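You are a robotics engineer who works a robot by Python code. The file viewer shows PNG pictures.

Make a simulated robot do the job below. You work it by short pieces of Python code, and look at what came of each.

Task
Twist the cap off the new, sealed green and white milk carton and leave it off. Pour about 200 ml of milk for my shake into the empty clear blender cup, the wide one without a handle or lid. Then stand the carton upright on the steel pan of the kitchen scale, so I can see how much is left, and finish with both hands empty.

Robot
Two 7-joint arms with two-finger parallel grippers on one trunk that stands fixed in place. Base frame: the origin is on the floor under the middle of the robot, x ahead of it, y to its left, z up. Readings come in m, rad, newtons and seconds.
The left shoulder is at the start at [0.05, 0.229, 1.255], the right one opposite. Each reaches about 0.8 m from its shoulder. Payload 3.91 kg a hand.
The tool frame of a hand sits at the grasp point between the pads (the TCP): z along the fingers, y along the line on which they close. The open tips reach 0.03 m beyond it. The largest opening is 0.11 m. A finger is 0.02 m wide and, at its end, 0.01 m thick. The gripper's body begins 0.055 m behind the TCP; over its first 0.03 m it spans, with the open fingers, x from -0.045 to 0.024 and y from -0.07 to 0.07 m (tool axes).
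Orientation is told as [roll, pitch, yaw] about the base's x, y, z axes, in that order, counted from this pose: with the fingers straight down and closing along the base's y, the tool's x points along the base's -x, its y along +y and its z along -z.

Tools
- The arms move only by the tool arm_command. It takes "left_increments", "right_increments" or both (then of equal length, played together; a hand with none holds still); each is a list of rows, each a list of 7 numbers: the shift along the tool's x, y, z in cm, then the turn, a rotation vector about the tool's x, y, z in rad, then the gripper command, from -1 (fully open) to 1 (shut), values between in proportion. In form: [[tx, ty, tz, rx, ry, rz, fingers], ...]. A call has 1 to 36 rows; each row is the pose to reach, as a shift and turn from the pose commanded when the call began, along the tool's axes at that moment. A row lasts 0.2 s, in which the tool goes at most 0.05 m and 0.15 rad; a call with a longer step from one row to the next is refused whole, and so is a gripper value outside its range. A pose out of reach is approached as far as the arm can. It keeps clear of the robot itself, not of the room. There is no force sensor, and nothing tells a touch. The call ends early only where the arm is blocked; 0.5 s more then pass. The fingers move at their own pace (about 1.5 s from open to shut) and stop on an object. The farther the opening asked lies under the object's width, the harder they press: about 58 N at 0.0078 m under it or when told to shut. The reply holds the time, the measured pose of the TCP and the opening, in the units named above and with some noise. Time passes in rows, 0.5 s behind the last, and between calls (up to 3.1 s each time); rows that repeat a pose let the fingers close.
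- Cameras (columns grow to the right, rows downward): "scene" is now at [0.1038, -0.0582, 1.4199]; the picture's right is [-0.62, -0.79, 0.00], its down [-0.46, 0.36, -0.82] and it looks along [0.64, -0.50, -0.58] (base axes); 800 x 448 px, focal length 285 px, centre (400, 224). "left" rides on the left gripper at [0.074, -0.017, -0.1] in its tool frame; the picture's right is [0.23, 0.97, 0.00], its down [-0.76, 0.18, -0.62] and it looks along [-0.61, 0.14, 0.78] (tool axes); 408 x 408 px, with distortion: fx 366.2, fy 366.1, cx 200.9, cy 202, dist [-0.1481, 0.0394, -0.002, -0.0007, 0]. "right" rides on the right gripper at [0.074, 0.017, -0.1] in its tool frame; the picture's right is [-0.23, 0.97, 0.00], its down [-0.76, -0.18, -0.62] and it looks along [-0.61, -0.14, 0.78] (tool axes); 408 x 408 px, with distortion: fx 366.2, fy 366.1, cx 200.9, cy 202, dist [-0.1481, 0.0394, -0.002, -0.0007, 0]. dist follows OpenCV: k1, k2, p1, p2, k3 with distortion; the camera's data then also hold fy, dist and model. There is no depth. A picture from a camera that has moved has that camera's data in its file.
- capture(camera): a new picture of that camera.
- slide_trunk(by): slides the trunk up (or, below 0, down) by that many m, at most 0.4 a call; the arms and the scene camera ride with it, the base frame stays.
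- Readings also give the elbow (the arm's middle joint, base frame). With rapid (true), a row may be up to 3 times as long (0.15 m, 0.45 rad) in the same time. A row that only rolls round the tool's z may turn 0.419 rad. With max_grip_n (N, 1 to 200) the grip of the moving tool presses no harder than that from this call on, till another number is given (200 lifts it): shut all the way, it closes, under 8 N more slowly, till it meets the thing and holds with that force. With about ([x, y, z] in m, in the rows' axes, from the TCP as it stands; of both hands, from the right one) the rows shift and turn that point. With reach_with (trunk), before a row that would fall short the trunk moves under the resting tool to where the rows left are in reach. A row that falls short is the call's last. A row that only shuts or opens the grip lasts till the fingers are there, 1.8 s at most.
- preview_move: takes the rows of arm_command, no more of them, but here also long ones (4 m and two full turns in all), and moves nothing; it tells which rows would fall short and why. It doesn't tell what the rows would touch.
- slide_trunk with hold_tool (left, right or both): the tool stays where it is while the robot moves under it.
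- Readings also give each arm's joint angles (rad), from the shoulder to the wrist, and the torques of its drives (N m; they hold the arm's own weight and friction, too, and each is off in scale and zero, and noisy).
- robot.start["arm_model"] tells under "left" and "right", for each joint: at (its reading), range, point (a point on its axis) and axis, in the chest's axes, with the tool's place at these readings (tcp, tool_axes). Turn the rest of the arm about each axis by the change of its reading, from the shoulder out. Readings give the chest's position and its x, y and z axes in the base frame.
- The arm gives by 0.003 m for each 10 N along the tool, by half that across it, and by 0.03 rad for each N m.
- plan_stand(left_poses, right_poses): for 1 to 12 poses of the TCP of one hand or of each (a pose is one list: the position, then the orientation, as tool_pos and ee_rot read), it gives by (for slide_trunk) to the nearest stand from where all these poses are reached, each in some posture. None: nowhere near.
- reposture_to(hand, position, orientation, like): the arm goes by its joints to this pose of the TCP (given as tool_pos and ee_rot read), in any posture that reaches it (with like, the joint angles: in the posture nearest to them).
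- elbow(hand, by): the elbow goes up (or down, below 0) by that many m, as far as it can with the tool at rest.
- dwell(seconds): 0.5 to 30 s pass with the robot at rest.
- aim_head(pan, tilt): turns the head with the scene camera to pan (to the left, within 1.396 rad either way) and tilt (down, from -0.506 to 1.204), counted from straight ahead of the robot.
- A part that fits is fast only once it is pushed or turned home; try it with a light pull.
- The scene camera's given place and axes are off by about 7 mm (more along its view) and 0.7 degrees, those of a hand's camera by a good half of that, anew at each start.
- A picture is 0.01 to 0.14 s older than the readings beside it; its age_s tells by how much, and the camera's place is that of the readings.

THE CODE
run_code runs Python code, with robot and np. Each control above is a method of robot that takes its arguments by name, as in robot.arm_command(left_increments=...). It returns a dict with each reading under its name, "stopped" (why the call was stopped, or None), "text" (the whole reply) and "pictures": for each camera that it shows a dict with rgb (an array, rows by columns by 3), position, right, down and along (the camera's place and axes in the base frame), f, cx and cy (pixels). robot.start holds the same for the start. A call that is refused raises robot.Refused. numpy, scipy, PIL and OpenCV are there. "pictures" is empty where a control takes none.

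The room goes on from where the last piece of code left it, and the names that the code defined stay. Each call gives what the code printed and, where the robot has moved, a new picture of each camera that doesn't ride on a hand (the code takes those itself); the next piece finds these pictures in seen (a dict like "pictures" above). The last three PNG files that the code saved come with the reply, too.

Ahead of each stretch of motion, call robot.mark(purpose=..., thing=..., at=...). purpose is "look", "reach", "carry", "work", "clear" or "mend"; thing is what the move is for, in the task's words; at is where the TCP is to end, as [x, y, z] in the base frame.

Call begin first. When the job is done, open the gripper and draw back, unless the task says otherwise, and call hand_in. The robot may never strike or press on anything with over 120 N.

Request:
begin()

```text
The code runs in /workdir/runs/start0.
clock: 0.0
left_tool_pos: [0.2835, -0.0573, 1.3592]
left_ee_rot: [0.0, 0.0, -0.001]
left_opening: 0.1102
left_joint angles: [2.372, 0.084, -1.452, 1.51, 2.372, -1.756, 1.555]
left_joint torques: [8.32, 3.31, 3.96, -3.79, 0.1, 0.02, 0.01]
left_elbow: [0.2623, 0.2356, 1.4795]
right_tool_pos: [0.2928, -0.3425, 1.2926]
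right_ee_rot: [0.001, 0.002, 0.003]
right_opening: 0.1096
right_joint angles: [0.094, 2.016, 0.476, 2.047, -0.894, 1.817, -2.489]
right_joint torques: [4.54, 7.33, 4.71, -3.39, 0.01, 0.05, 0.06]
right_elbow: [0.0541, -0.5046, 1.3972]
trunk travel left (down, up): [-0.475, 0.028]
chest position: [0.0002, 0.0015, 1.2547]
chest axes: [[1.0, 0.0, 0.0], [0.0, 1.0, 0.0], [0.0, 0.0, 1.0]]
head pan, tilt: [-0.663, 0.616]
at 0 s; pictures: scene
```

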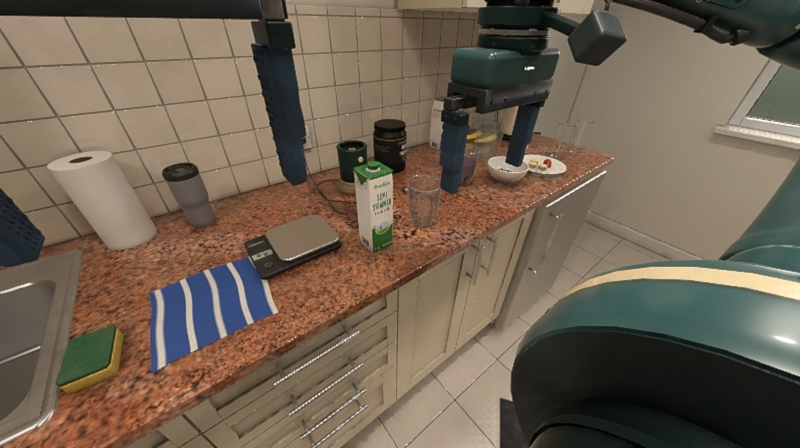

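```python
from PIL import Image
import cv2, json
print(robot.start.keys())
for k,v in robot.start.items():
    if k not in('pictures','text'): print(k, v)
p=robot.start['pictures']['scene']
print({k:v for k,v in p.items() if k!='rgb'})
def save(pic,name,s=1,crop=None):
    im=pic['rgb']
    if crop is not None:
        x0,y0,x1,y1=crop; im=im[y0:y1,x0:x1]
    im=cv2.resize(im,None,fx=s,fy=s,interpolation=cv2.INTER_CUBIC)
    Image.fromarray(im).save(name)
save(p,'a.png',4,(230,90,530,290))
r=robot.capture(camera='left'); print(r.keys()); L0=r['pictures']['left']; save(L0,'l.png',2)
R0=robot.capture(camera='right')['pictures']['right']; save(R0,'r.png',2)
print({k:v for k,v in L0.items() if k!='rgb'})
print({k:v for k,v in R0.items() if k!='rgb'})
```

```text
dict_keys(['stopped', 'text', 'clock', 'left_tool_pos', 'left_ee_rot', 'left_opening', 'left_joint angles', 'left_joint torques', 'left_elbow', 'right_tool_pos', 'right_ee_rot', 'right_opening', 'right_joint angles', 'right_joint torques', 'right_elbow', 'trunk travel left (down, up)', 'chest position', 'chest axes', 'head pan, tilt', 'pictures', 'arm_model'])
stopped None
clock 0.0
left_tool_pos [0.2835, -0.0573, 1.3592]
left_ee_rot [0.0, 0.0, -0.001]
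left_opening 0.1102
left_joint angles [2.372, 0.084, -1.452, 1.51, 2.372, -1.756, 1.555]
left_joint torques [8.32, 3.31, 3.96, -3.79, 0.1, 0.02, 0.01]
left_elbow [0.2623, 0.2356, 1.4795]
right_tool_pos [0.2928, -0.3425, 1.2926]
right_ee_rot [0.001, 0.002, 0.003]
right_opening 0.1096
right_joint angles [0.094, 2.016, 0.476, 2.047, -0.894, 1.817, -2.489]
right_joint torques [4.54, 7.33, 4.71, -3.39, 0.01, 0.05, 0.06]
right_elbow [0.0541, -0.5046, 1.3972]
trunk travel left (down, up) [-0.475, 0.028]
chest position [0.0002, 0.0015, 1.2547]
chest axes [[1.0, 0.0, 0.0], [0.0, 1.0, 0.0], [0.0, 0.0, 1.0]]
head pan, tilt [-0.663, 0.616]
arm_model {'left': {'at': [2.3726, 0.08412, -1.45246, 1.50954, 2.37243, -1.75667, 1.55561], 'range': [[-1.15192, 2.96706], [-0.40143, 2.56563], [-2.56563, 2.56563], [0.03491, 2.51327], [-2.86234, 2.86234], [-2.00713, 2.00713], [-3.00197, 3.00197]], 'point': [[0.05, 0.1646, 0.0], [0.05, 0.229, 0.0], [0.1144, 0.2368, 0.0666], [0.2643, 0.2352, 0.2248], [0.2796, 0.1438, 0.2568], [0.2828, -0.0566, 0.2946], [0.2828, -0.0567, 0.2396]], 'axis': [[0.0, -1.0, 0.0], [-0.7187, 0.0, 0.6954], [-0.6929, -0.084, -0.7161], [0.7205, -0.1176, -0.6834], [-0.0156, 0.9825, -0.1855], [-0.9999, -0.0159, -0.0002], [-0.0002, 0.0008, 1.0]], 'slides': [False, False, False, False, False, False, False], 'tcp': [0.2828, -0.0568, 0.1046], 'tool_axes': [[-1.0, -0.0007, -0.0002], [-0.0007, 1.0, -0.0008], [0.0002, -0.0008, -1.0]]}, 'right': {'at': [0.09512, 2.01533, 0.47578, 2.04745, -0.89274, 1.81741, -2.48919], 'range': [[-1.15192, 2.96706], [-0.40143, 2.56563], [-2.56563, 2.56563], [0.03491, 2.51327], [-2.86234, 2.86234], [-2.00713, 2.00713], [-3.00197, 3.00197]], 'point': [[0.05, -0.1646, 0.0], [0.05, -0.229, 0.0], [0.0462, -0.313, 0.0398], [0.0543, -0.5049, 0.1426], [0.1352, -0.4626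, 0.1782], [0.2923, -0.3424, 0.2281], [0.2923, -0.3424, 0.1731]], 'axis': [[0.0, -1.0, 0.0], [-0.9955, 0.0, -0.0949], [-0.0408, -0.9028, 0.428], [-0.5322, 0.3822, 0.7554], [0.7701, 0.5893, 0.2444], [-0.6078, 0.7941, 0.0004], [0.0, 0.0005, -1.0]], 'slides': [False, False, False, False, False, False, False], 'tcp': [0.2923, -0.3423, 0.0381], 'tool_axes': [[-1.0, -0.0009, 0.0], [-0.0009, 1.0, 0.0005], [0.0, 0.0005, -1.0]]}}
{'position': array([ 0.1038, -0.0582,  1.4199]), 'right': array([-0.6155, -0.7882,  0.    ]), 'down': array([-0.4558,  0.3559, -0.8159]), 'along': array([ 0.643 , -0.5021, -0.5783]), 'f': 285.2, 'cx': 400.0, 'cy': 224.0, 'age_s': 0.11}
dict_keys(['stopped', 'text', 'taken', 'pictures'])
{'position': array([ 0.2095, -0.0736,  1.4602]), 'right': array([-2.283e-01,  9.736e-01,  3.000e-04]), 'down': array([0.7617, 0.1784, 0.6229]), 'along': array([ 0.6063,  0.1424, -0.7824]), 'f': 366.2, 'cx': 200.9, 'cy': 202.0, 'fy': 366.1, 'dist': array([-0.1481,  0.0394, -0.002 , -0.0007,  0.    ]), 'model': 'radial', 'age_s': 0.104}
{'position': array([ 0.2193, -0.3252,  1.3942]), 'right': array([ 0.2261,  0.9741, -0.    ]), 'down': array([ 0.7616, -0.1768,  0.6235]), 'along': array([ 0.6074, -0.141 , -0.7818]), 'f': 366.2, 'cx': 200.9, 'cy': 202.0, 'fy': 366.1, 'dist': array([-0.1481,  0.0394, -0.002 , -0.0007,  0.    ]), 'model': 'radial', 'age_s': 0.118}
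at 0 s; pictures: a.png, l.png, r.png
```

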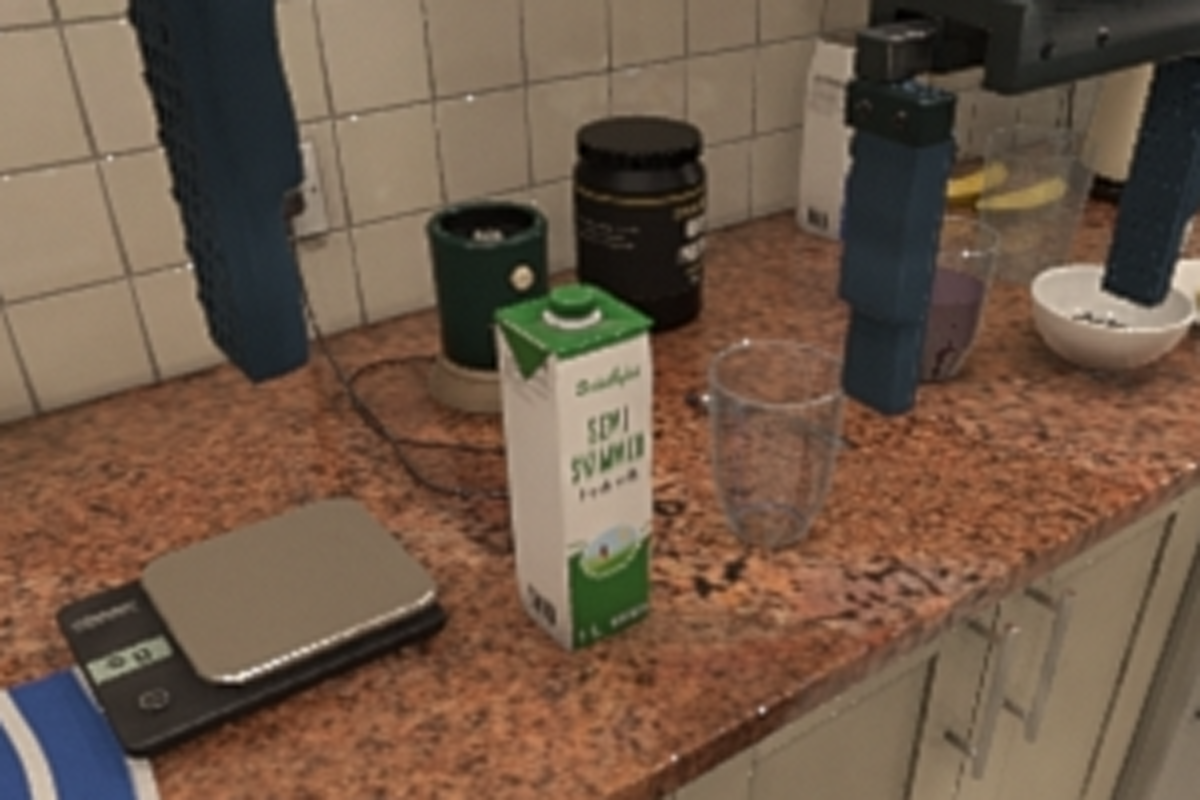

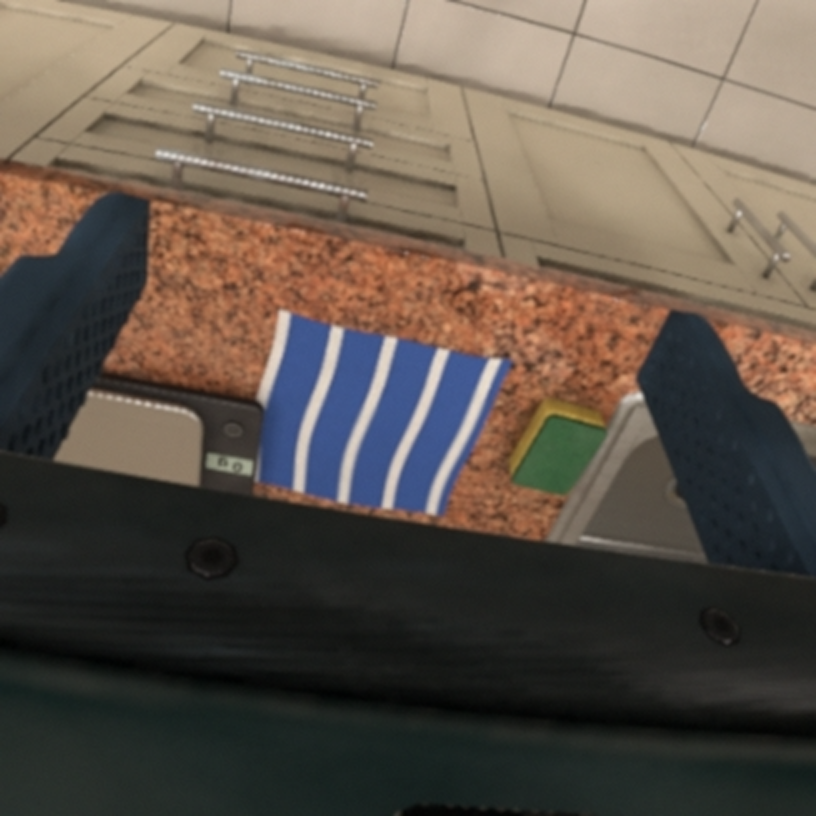

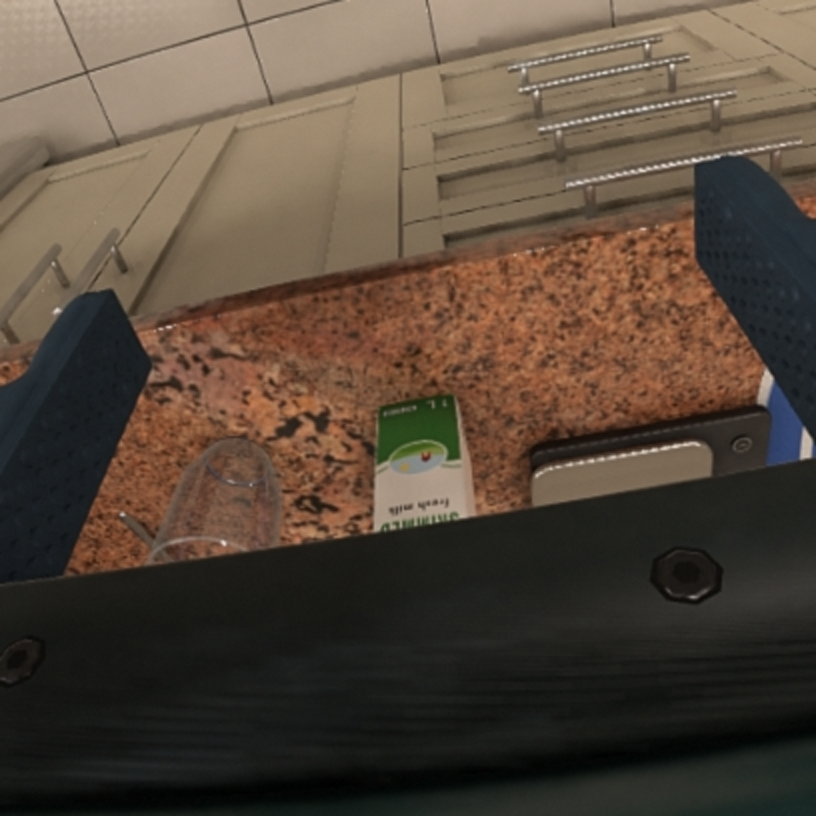

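```python
from scipy.spatial.transform import Rotation as Rot
def ray(pic,u,v):
    if 'dist' in pic:
        K=np.array([[pic['f'],0,pic['cx']],[0,pic['fy'],pic['cy']],[0,0,1]])
        x,y=cv2.undistortPoints(np.array([[[u,v]]],float),K,np.array(pic['dist']))[0,0]
    else:
        x=(u-pic['cx'])/pic['f']; y=(v-pic['cy'])/pic['f']
    d=pic['along']+x*pic['right']+y*pic['down']
    return np.array(pic['position']),d/np.linalg.norm(d)
def proj(pic,P):
    P=np.atleast_2d(P)-pic['position']
    c=np.stack([P@pic['right'],P@pic['down'],P@pic['along']],1)
    if 'dist' in pic:
        K=np.array([[pic['f'],0,pic['cx']],[0,pic['fy'],pic['cy']],[0,0,1]])
        return cv2.projectPoints(c,np.zeros(3),np.zeros(3),K,np.array(pic['dist']))[0][:,0]
    return np.stack([pic['cx']+pic['f']*c[:,0]/c[:,2],pic['cy']+pic['f']*c[:,1]/c[:,2]],1)
def tri(*obs):
    A=np.zeros((3,3));b=np.zeros(3);rs=[]
    for pic,u,v in obs:
        o,d=ray(pic,u,v);M=np.eye(3)-np.outer(d,d);A+=M;b+=M@o;rs.append((o,M))
    P=np.linalg.solve(A,b)
    return P.round(4),[round(float(np.linalg.norm(M@(P-o))),4) for o,M in rs]
def onz(pic,u,v,z):
    o,d=ray(pic,u,v);return (o+d*(z-o[2])/d[2]).round(4)
S0=p
def sc(u,v): return (S0,230+(u+.5)/4-.5,90+(v+.5)/4-.5)
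def h2(pic,u,v): return (pic,(u+.5)/2-.5,(v+.5)/2-.5)
print(tri(sc(573,650),h2(R0,455,396)))
print(tri(sc(650,620),h2(R0,378,405)))
print('btn',tri(sc(153,698),h2(R0,742,445),h2(L0,232,430)))
print('cloth',tri((S0,278,312),h2(L0,280,310)), tri((S0,152,373),h2(L0,511,359)))
save(S0,'a.png',8,(340,140,460,260))
save(S0,'b.png',6,(230,190,380,290))
save(R0,'r.png',5,(40,180,260,300))
```

```text
(array([ 0.6108, -0.3662,  0.9022]), [0.0068, 0.0068])
(array([ 0.6146, -0.4352,  0.891 ]), [0.0073, 0.0073])
btn (array([ 0.6923, -0.1253,  0.935 ]), [0.0124, 0.0053, 0.0074])
cloth (array([ 0.522 , -0.0936,  0.9664]), [0.0053, 0.0053]) (array([0.5222, 0.0986, 0.9717]), [0.0075, 0.0075])
at 0 s; pictures: a.png, b.png, r.png
```

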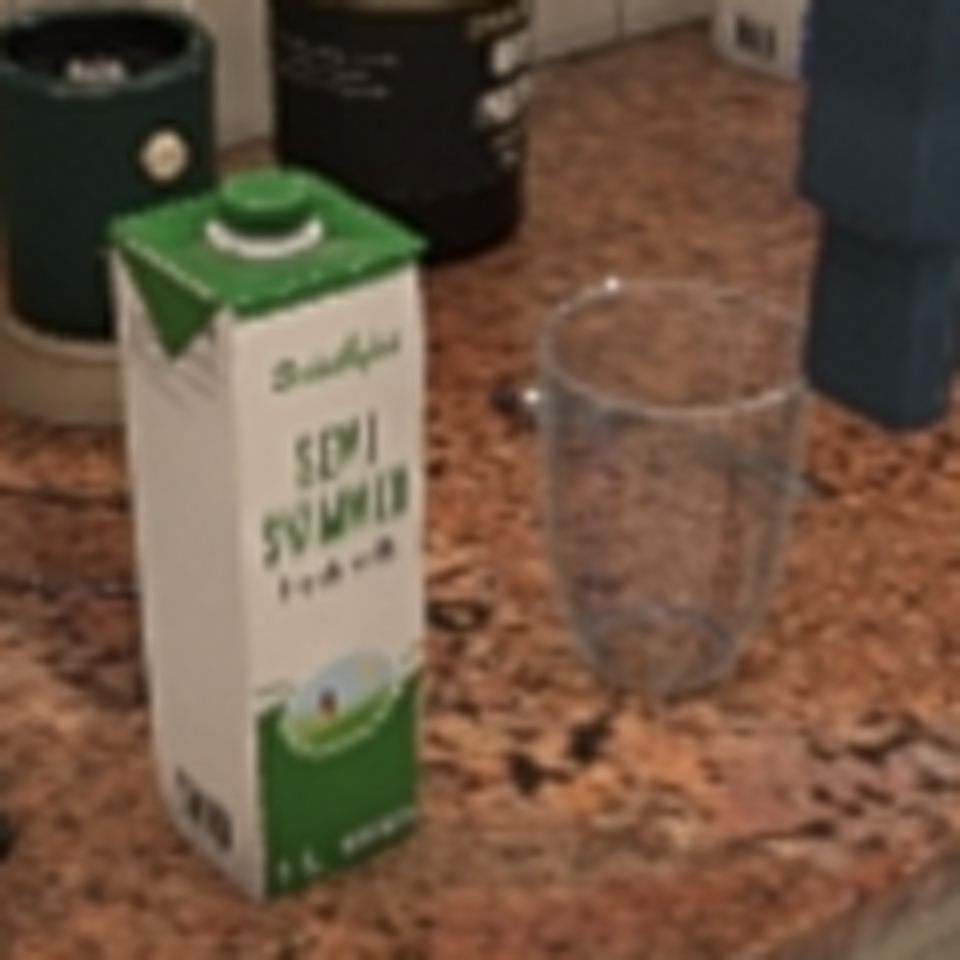

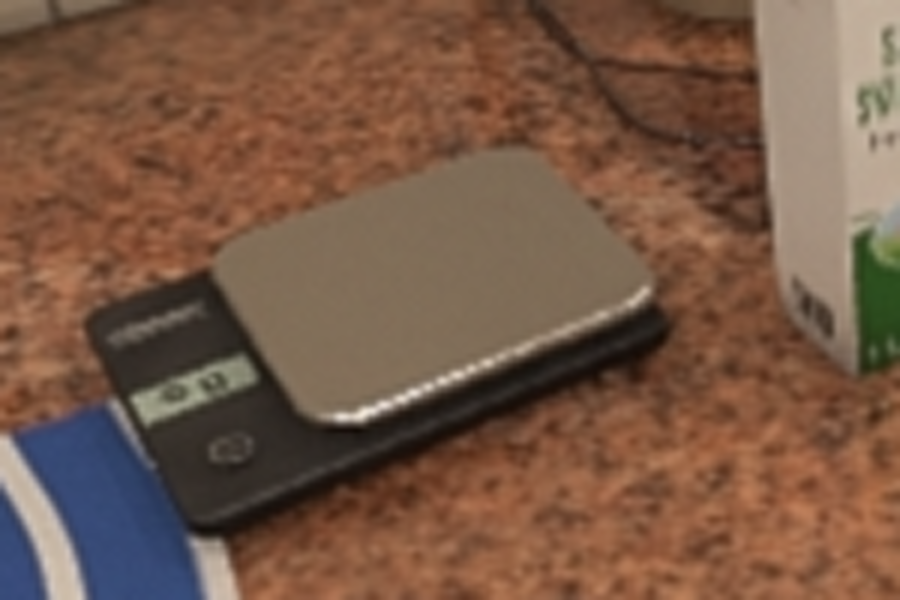

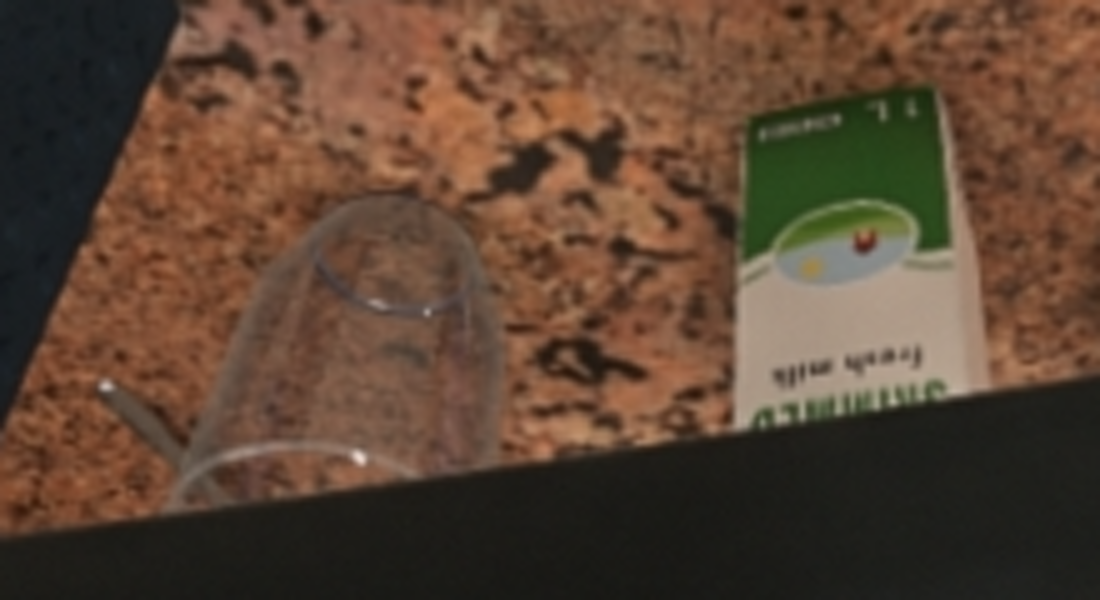

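```python
def ortho(pic,z,xr=(0.4,1.1),yr=(-1.0,0.3),res=0.001):
    xs=np.arange(xr[1],xr[0],-res); ys=np.arange(yr[1],yr[0],-res)
    X,Y=np.meshgrid(xs,ys,indexing='ij')
    P=np.stack([X,Y,np.full_like(X,z)],-1).reshape(-1,3)-pic['position']
    c=np.stack([P@pic['right'],P@pic['down'],P@pic['along']],1)
    x=c[:,0]/c[:,2];y=c[:,1]/c[:,2]
    bad=(c[:,2]<0.01)
    if 'dist' in pic:
        k1,k2,p1,p2,k3=pic['dist'];r2=x*x+y*y;bad|=r2>1.2
        f=1+k1*r2+k2*r2*r2
        x,y=x*f+2*p1*x*y+p2*(r2+2*x*x),y*f+p1*(r2+2*y*y)+2*p2*x*y
    u=pic['cx']+pic['f']*x;v=pic['cy']+pic.get('fy',pic['f'])*y
    u[bad]=-10
    return cv2.remap(pic['rgb'],u.reshape(X.shape).astype('f4'),v.reshape(X.shape).astype('f4'),cv2.INTER_CUBIC)
o=[ortho(q,0.9,(0.4,0.85),(-0.8,0.3)) for q in (S0,R0,L0)]
Image.fromarray(np.vstack(o)).save('o.png')
save(S0,'a.png',6,(420,70,620,210))
save(S0,'b.png',4,(0,100,320,280))
```

```text
at 0 s; pictures: o.png, a.png, b.png
```

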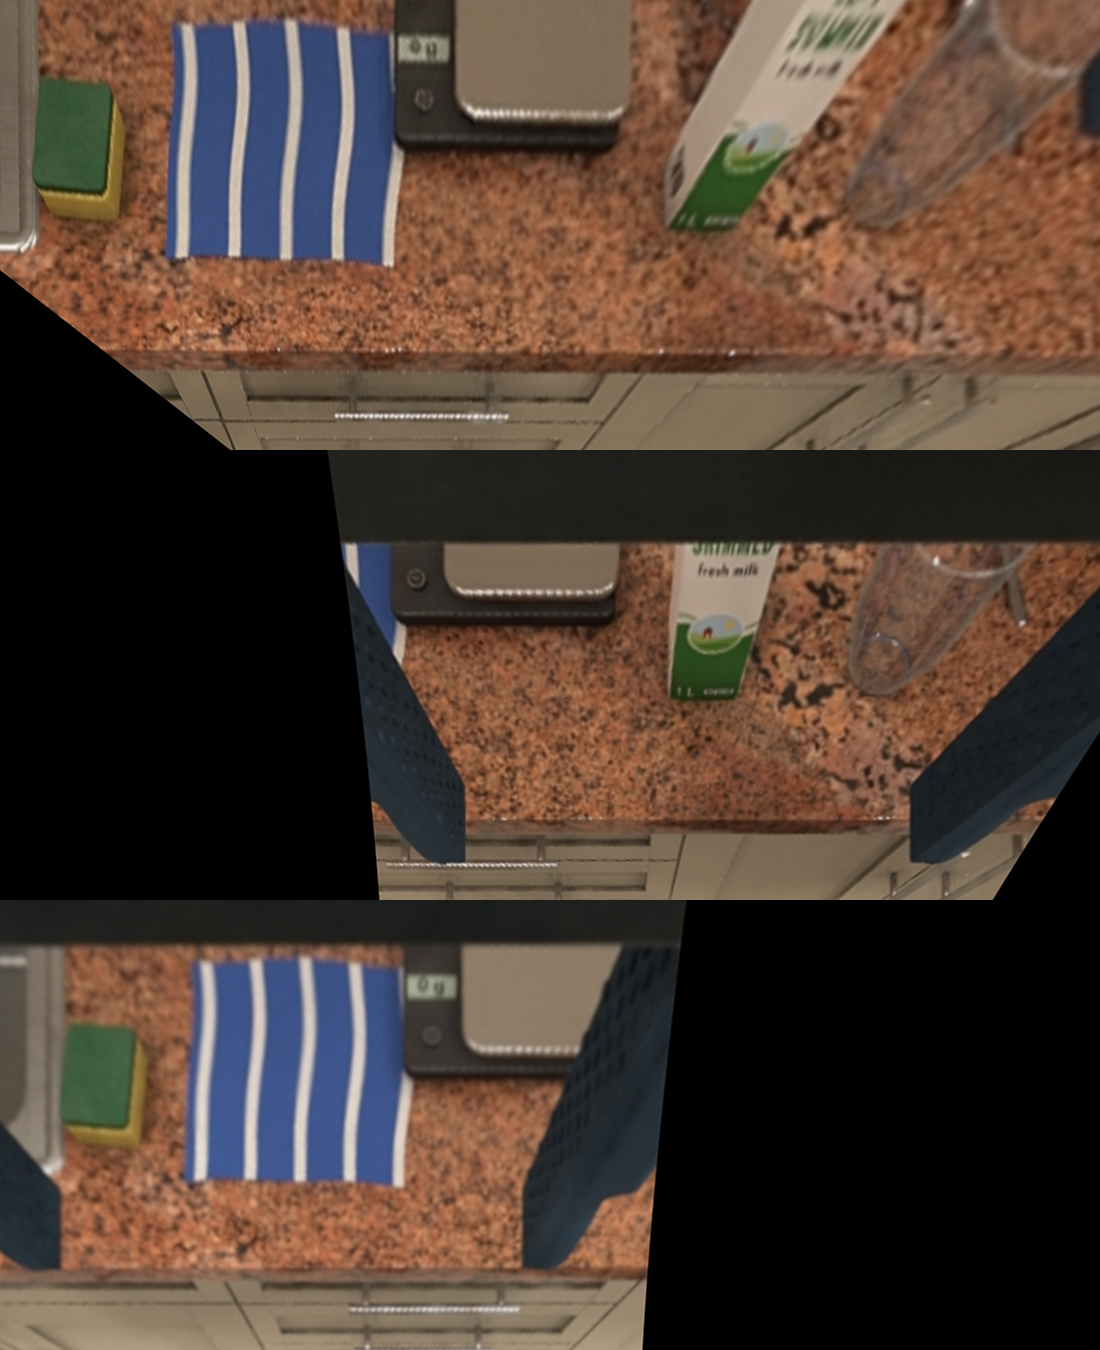

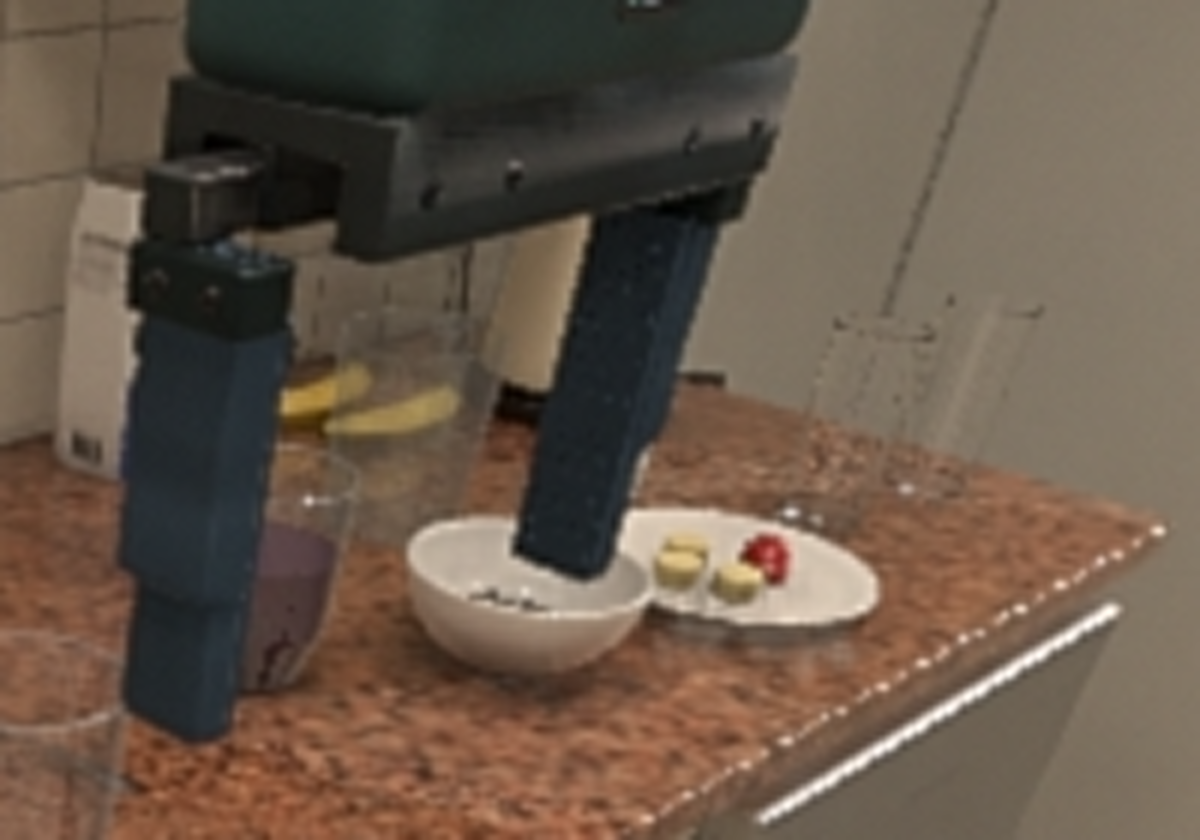

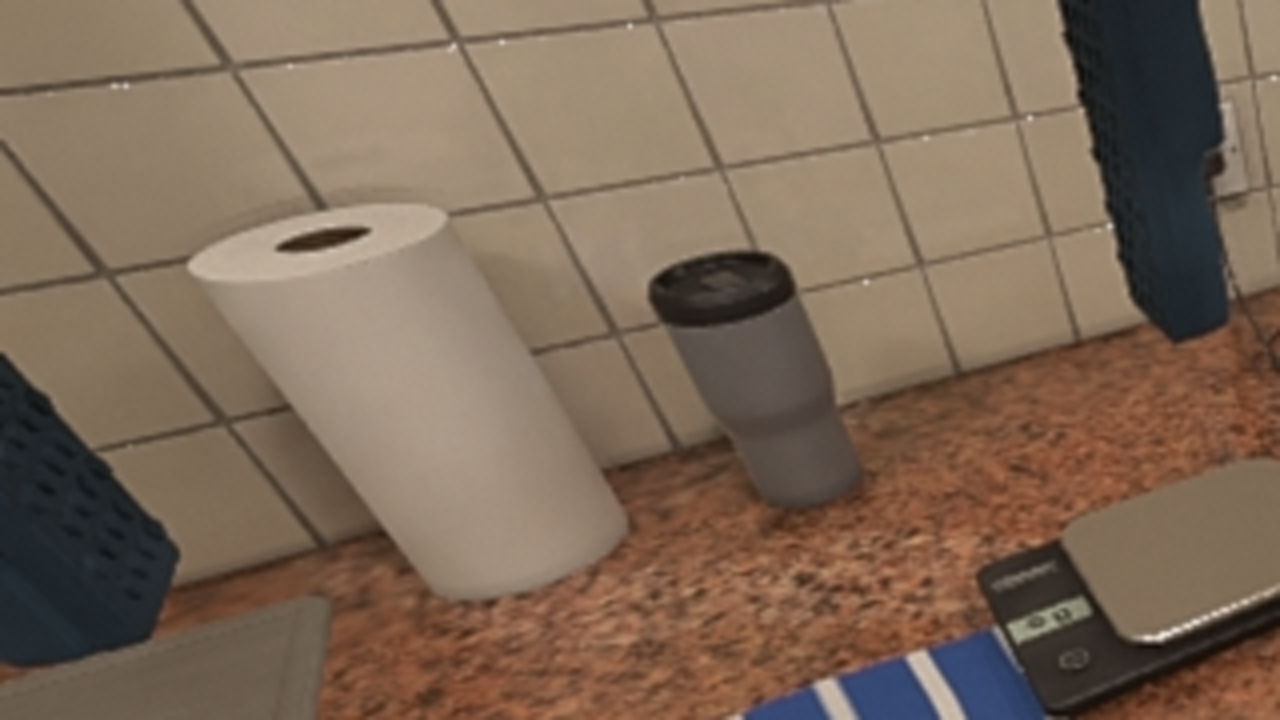

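```python
R0m=np.array([[-1,0,0],[0,1,0],[0,0,-1.]])
def rpy2R(r): return Rot.from_euler('xyz',r).as_matrix()@R0m
def R2rpy(R): return Rot.from_matrix(R@R0m.T).as_euler('xyz')
st=robot.start
def tool(r,h): return np.array(r[h+'_tool_pos']),rpy2R(r[h+'_ee_rot'])
def draw(pic,pts,name,s,crop,lines=None,col=(255,255,0)):
    x0,y0,x1,y1=crop
    im=cv2.resize(pic['rgb'][y0:y1,x0:x1],None,fx=s,fy=s,interpolation=cv2.INTER_CUBIC).copy()
    def f(P): return (proj(pic,P)-[x0,y0]+.5)*s-.5
    if pts is not None and len(pts):
        for q in f(np.array(pts)): cv2.circle(im,tuple(int(round(a)) for a in q),2,(255,0,0),-1)
    for l in lines or []:
        cv2.polylines(im,[(f(np.array(l))*16).round().astype(np.int32)],False,col,1,cv2.LINE_AA,4)
    if name: Image.fromarray(im).save(name)
    return im
def fingers(r,h):
    P,R=tool(r,h);w=r[h+'_opening']/2;L=[]
    for s in(1,-1):
        L.append([P+R@np.array(q) for q in[(-.01,s*w,.03),(.01,s*w,.03),(.01,s*(w+.01),.03),(-.01,s*(w+.01),.03),(-.01,s*w,.03)]])
        for x in(-.01,.01): L.append([P+R@np.array(q) for q in[(x,s*w,.03),(x,s*w,-.03)]])
    return L
fl=fingers(st,'left')+fingers(st,'right')
a=draw(S0,None,None,8,(420,130,560,210),fl)
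b=draw(S0,None,None,8,(250,130,320,200),fl)
c=draw(S0,None,None,8,(0,210,70,280),fl)
Image.fromarray(np.vstack([a,np.hstack([b,c])])).save('a.png')
draw(R0,None,'r.png',3,(0,50,408,300),fl)
draw(L0,None,'l.png',3,(0,50,408,300),fl)
```

```text
code4:14: RuntimeWarning: invalid value encountered in cast
  cv2.polylines(im,[(f(np.array(l))*16).round().astype(np.int32)],False,col,1,cv2.LINE_AA,4)
at 0 s; pictures: a.png, r.png, l.png
```

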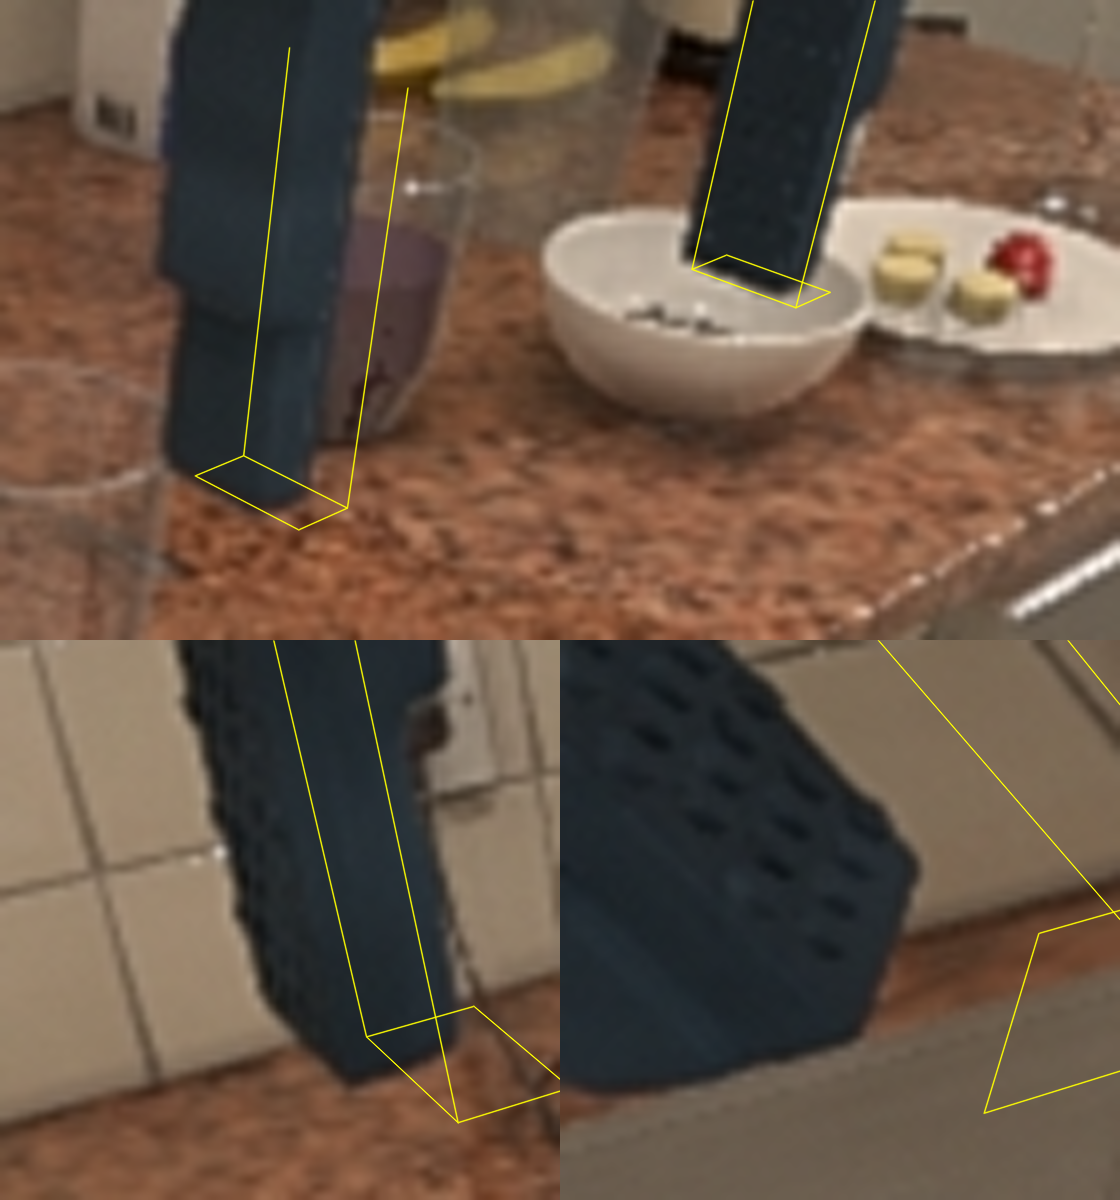

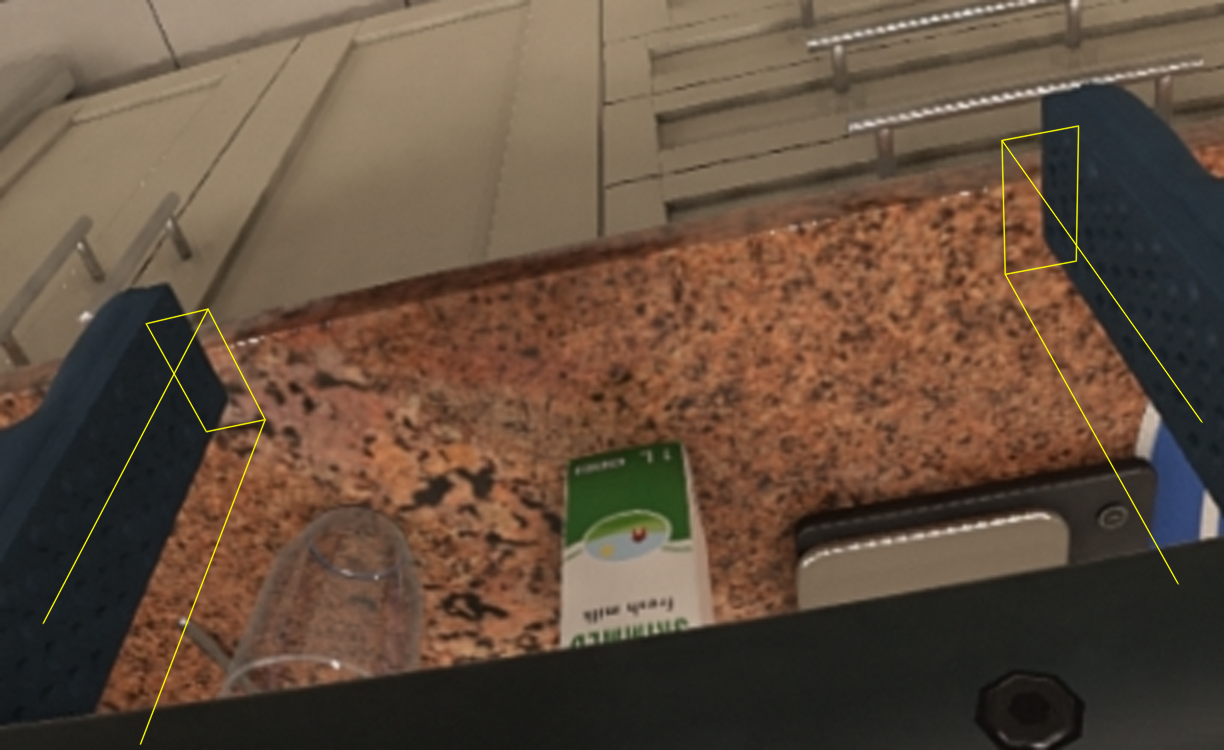

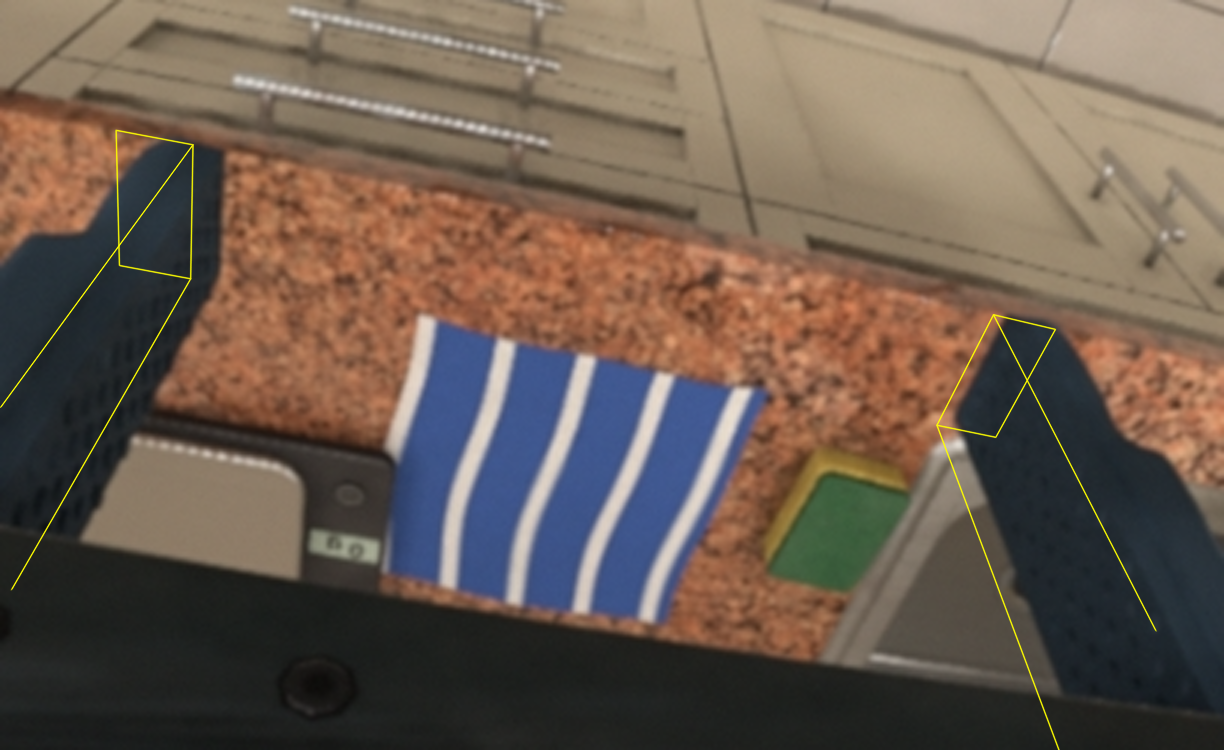

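```python
from scipy.optimize import least_squares
def corr(pic,c):
    B=np.stack([pic['right'],pic['down'],pic['along']],1)
    U,_,Vt=np.linalg.svd(B);B=U@Vt
    q=dict(pic);q['position']=np.array(pic['position'])+B@c[:3]
    B2=B@Rot.from_rotvec(c[3:6]).as_matrix()
    q['right'],q['down'],q['along']=B2.T
    return q
def gray(im):
    g=cv2.cvtColor(im,cv2.COLOR_RGB2GRAY).astype('f4')
    return cv2.GaussianBlur(g,(0,0),1.3)-cv2.GaussianBlur(g,(0,0),8)
def granite(im):
    h=cv2.cvtColor(cv2.GaussianBlur(im,(0,0),4),cv2.COLOR_RGB2HSV)
    return ((h[...,0]<14)&(h[...,1]>85)&(h[...,2]>60))
def match(pa,pb,ca,cb,z,xr=(0.47,0.95),yr=(-0.9,0.3),w=20,s=35,thr=0.62,step=25):
    A=corr(pa,ca);B=corr(pb,cb)
    ia=ortho(A,z,xr,yr);ib=ortho(B,z,xr,yr);ga=gray(ia);gb=gray(ib);ma=granite(ia);mb=granite(ib)
    out=[]
    ga=np.pad(ga,s);gb=np.pad(gb,s);ma=np.pad(ma,s);mb=np.pad(mb,s)
    for i in range(w+s,ga.shape[0]-w-s,step):
        for j in range(w+s,ga.shape[1]-w-s,step):
            if ma[i-w:i+w+1,j-w:j+w+1].mean()<0.9: continue
            m=cv2.matchTemplate(gb[i-w-s:i+w+s+1,j-w-s:j+w+s+1],ga[i-w:i+w+1,j-w:j+w+1],cv2.TM_CCOEFF_NORMED)
            _,mx,_,(u,v)=cv2.minMaxLoc(m)
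            if mx<thr or u in(0,2*s) or v in(0,2*s): continue
            du=.5*(m[v,u-1]-m[v,u+1])/(m[v,u-1]-2*mx+m[v,u+1]);dv=.5*(m[v-1,u]-m[v+1,u])/(m[v-1,u]-2*mx+m[v+1,u])
            i2=i+v+dv-s;j2=j+u+du-s
            if mb[int(i2)-w:int(i2)+w+1,int(j2)-w:int(j2)+w+1].mean()<0.85: continue
            Pa=[xr[1]-(i-s)*.001,yr[1]-(j-s)*.001,z];Pb=[xr[1]-(i2-s)*.001,yr[1]-(j2-s)*.001,z]
            out.append(np.r_[proj(A,Pa)[0],proj(B,Pb)[0],Pa[:2],i2-i,j2-j,mx])
    return np.array(out)
Z6=np.zeros(6)
mSR=match(S0,R0,Z6,Z6,0.9);mSL=match(S0,L0,Z6,Z6,0.9,s=45);mRL=match(R0,L0,Z6,Z6,0.9)
np.set_printoptions(precision=4,suppress=True,linewidth=160)
for m in(mSR,mSL,mRL): print(len(m)); print(m[::3,4:] if len(m) else '')
# straight lines
lsd=cv2.createLineSegmentDetector()
def lines(pic,minl=30):
    g=cv2.cvtColor(cv2.resize(pic['rgb'],None,fx=2,fy=2,interpolation=cv2.INTER_CUBIC),cv2.COLOR_RGB2GRAY)
    L=(lsd.detect(g)[0].reshape(-1,4)+.5)/2-.5
    return L[np.hypot(L[:,0]-L[:,2],L[:,1]-L[:,3])>minl]
def classify(pic,L,tol=0.03):
    out=[]
    for l in L:
        n=np.cross(ray(pic,*l[:2])[1],ray(pic,*l[2:])[1]);n/=np.linalg.norm(n)
        k=np.argsort(abs(n))
        if abs(n[k[0]])<tol and abs(n[k[1]])>0.1: out.append(np.r_[l,k[0],n[k[0]]])
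    return np.array(out)
LS=classify(S0,lines(S0,25));im=S0['rgb'].copy();im=cv2.resize(im,None,fx=2,fy=2)
for l in LS: cv2.line(im,(int(l[0]*2),int(l[1]*2)),(int(l[2]*2),int(l[3]*2)),[(255,0,0),(0,255,0),(0,0,255)][int(l[4])],1)
Image.fromarray(im).save('a.png')
```

```text
137
[[ 0.755  -0.345  21.7841  2.826   0.6708]
 [ 0.73   -0.595  19.3584  4.1723  0.6208]
 [ 0.705  -0.345  20.7969  3.0913  0.8059]
 [ 0.705  -0.595  17.6371  4.426   0.7912]
 [ 0.68   -0.52   18.5082  4.032   0.9153]
 [ 0.655  -0.145  21.258   4.1085  0.9182]
 [ 0.655  -0.22   20.6829  3.772   0.9355]
 [ 0.655  -0.295  20.193   3.6486  0.9271]
 [ 0.655  -0.495  18.3961  4.2537  0.9303]
 [ 0.655  -0.57   18.3122  4.4008  0.6444]
 [ 0.655  -0.67   15.7285  6.6141  0.8067]
 [ 0.63   -0.17   20.5069  3.9651  0.941 ]
 [ 0.63   -0.245  19.8474  3.7742  0.9557]
 [ 0.63   -0.32   19.0859  3.7796  0.9412]
 [ 0.63   -0.495  17.6499  4.5369  0.9633]
 [ 0.63   -0.57   17.1653  4.8466  0.8006]
 [ 0.63   -0.645  16.6544  6.0125  0.8545]
 [ 0.605  -0.17   19.8192  3.9478  0.9493]
 [ 0.605  -0.245  19.383   3.8256  0.9519]
 [ 0.605  -0.32   18.7437  3.846   0.9476]
 [ 0.605  -0.47   17.5013  4.5233  0.9408]
 [ 0.605  -0.545  16.9753  5.3635  0.9341]
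 [ 0.605  -0.62   16.508   6.0969  0.8805]
 [ 0.58   -0.195  19.3091  3.9158  0.9644]
 [ 0.58   -0.27   18.7139  3.9667  0.9458]
 [ 0.58   -0.345  18.3631  4.1987  0.9542]
 [ 0.58   -0.42   17.8768  4.4067  0.9255]
 [ 0.58   -0.495  17.0117  5.3165  0.9248]
 [ 0.58   -0.57   16.6266  5.701   0.9106]
 [ 0.555  -0.17   19.0494  3.9798  0.8581]
 [ 0.555  -0.245  18.4597  3.9348  0.9537]
 [ 0.555  -0.32   17.8851  4.1402  0.9513]
 [ 0.555  -0.395  17.5352  4.1416  0.941 ]
 [ 0.555  -0.47   16.862   5.0609  0.9526]
 [ 0.555  -0.545  16.589   5.9028  0.9561]
 [ 0.53   -0.195  18.3096  3.9152  0.9705]
 [ 0.53   -0.27   17.8633  3.9534  0.9549]
 [ 0.53   -0.345  17.2428  4.5444  0.9354]
 [ 0.53   -0.42   16.8333  4.7476  0.9497]
 [ 0.53   -0.495  16.4604  5.7609  0.9076]
 [ 0.53   -0.57   15.9594  6.3348  0.9575]
 [ 0.505  -0.245  17.2856  4.1818  0.8245]
 [ 0.505  -0.32   17.0289  4.3753  0.8349]
 [ 0.505  -0.395  15.8545  4.9053  0.834 ]
 [ 0.505  -0.47   16.1309  5.9252  0.8798]
 [ 0.505  -0.545  15.8795  6.4605  0.8564]]
91
[[ 0.83    0.205  38.2034 23.5341  0.7284]
 [ 0.805   0.205  37.1374 23.2376  0.9347]
 [ 0.78    0.18   35.3729 22.4843  0.8447]
 [ 0.73    0.155  31.6068 20.47    0.9276]
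 [ 0.655   0.155  26.3518 19.8067  0.9336]
 [ 0.655  -0.17   23.2606  7.217   0.9272]
 [ 0.63    0.155  25.308  19.818   0.9456]
 [ 0.63   -0.17   22.1024  7.4124  0.962 ]
 [ 0.605   0.205  24.0513 21.797   0.9321]
 [ 0.605  -0.12   21.3662  9.0015  0.9644]
 [ 0.605  -0.195  20.3163  6.2291  0.8229]
 [ 0.58    0.18   22.6685 20.7161  0.9513]
 [ 0.58   -0.145  19.6359  8.4986  0.965 ]
 [ 0.555   0.23   21.8725 22.8539  0.8358]
 [ 0.555   0.155  21.2742 19.1502  0.9594]
 [ 0.555   0.08   20.0171 16.0866  0.9383]
 [ 0.555   0.005  19.7446 13.328   0.9308]
 [ 0.555  -0.07   19.1061 10.5684  0.9341]
 [ 0.555  -0.145  18.6908  8.4739  0.9456]
 [ 0.555  -0.32   17.7011  3.6382  0.6988]
 [ 0.53    0.13   19.4999 18.1337  0.9385]
 [ 0.53    0.055  19.1312 15.3382  0.9461]
 [ 0.53   -0.02   18.3272 12.3008  0.9308]
 [ 0.53   -0.095  17.7238  9.8846  0.9354]
 [ 0.53   -0.17   17.2793  7.4722  0.9552]
 [ 0.505   0.155  18.8384 18.8958  0.8794]
 [ 0.505   0.08   18.0596 16.1846  0.9297]
 [ 0.505  -0.02   16.9489 12.4783  0.8722]
 [ 0.505  -0.095  15.8674  9.6823  0.7931]
 [ 0.505  -0.17   15.9911  7.3505  0.8495]
 [ 0.505  -0.32   14.6398  3.2906  0.8257]]
20
[[ 0.655  -0.145   3.1713  4.0196  0.8725]
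 [ 0.655  -0.22    3.1955  1.8579  0.9116]
 [ 0.63   -0.195   2.1205  2.7144  0.947 ]
 [ 0.605  -0.17    1.5362  3.717   0.9409]
 [ 0.58   -0.195   0.4188  2.5651  0.8709]
 [ 0.53   -0.195  -0.9705  2.3928  0.7962]
 [ 0.505  -0.295  -1.3948  0.4423  0.6279]]
at 0 s; pictures: a.png
```

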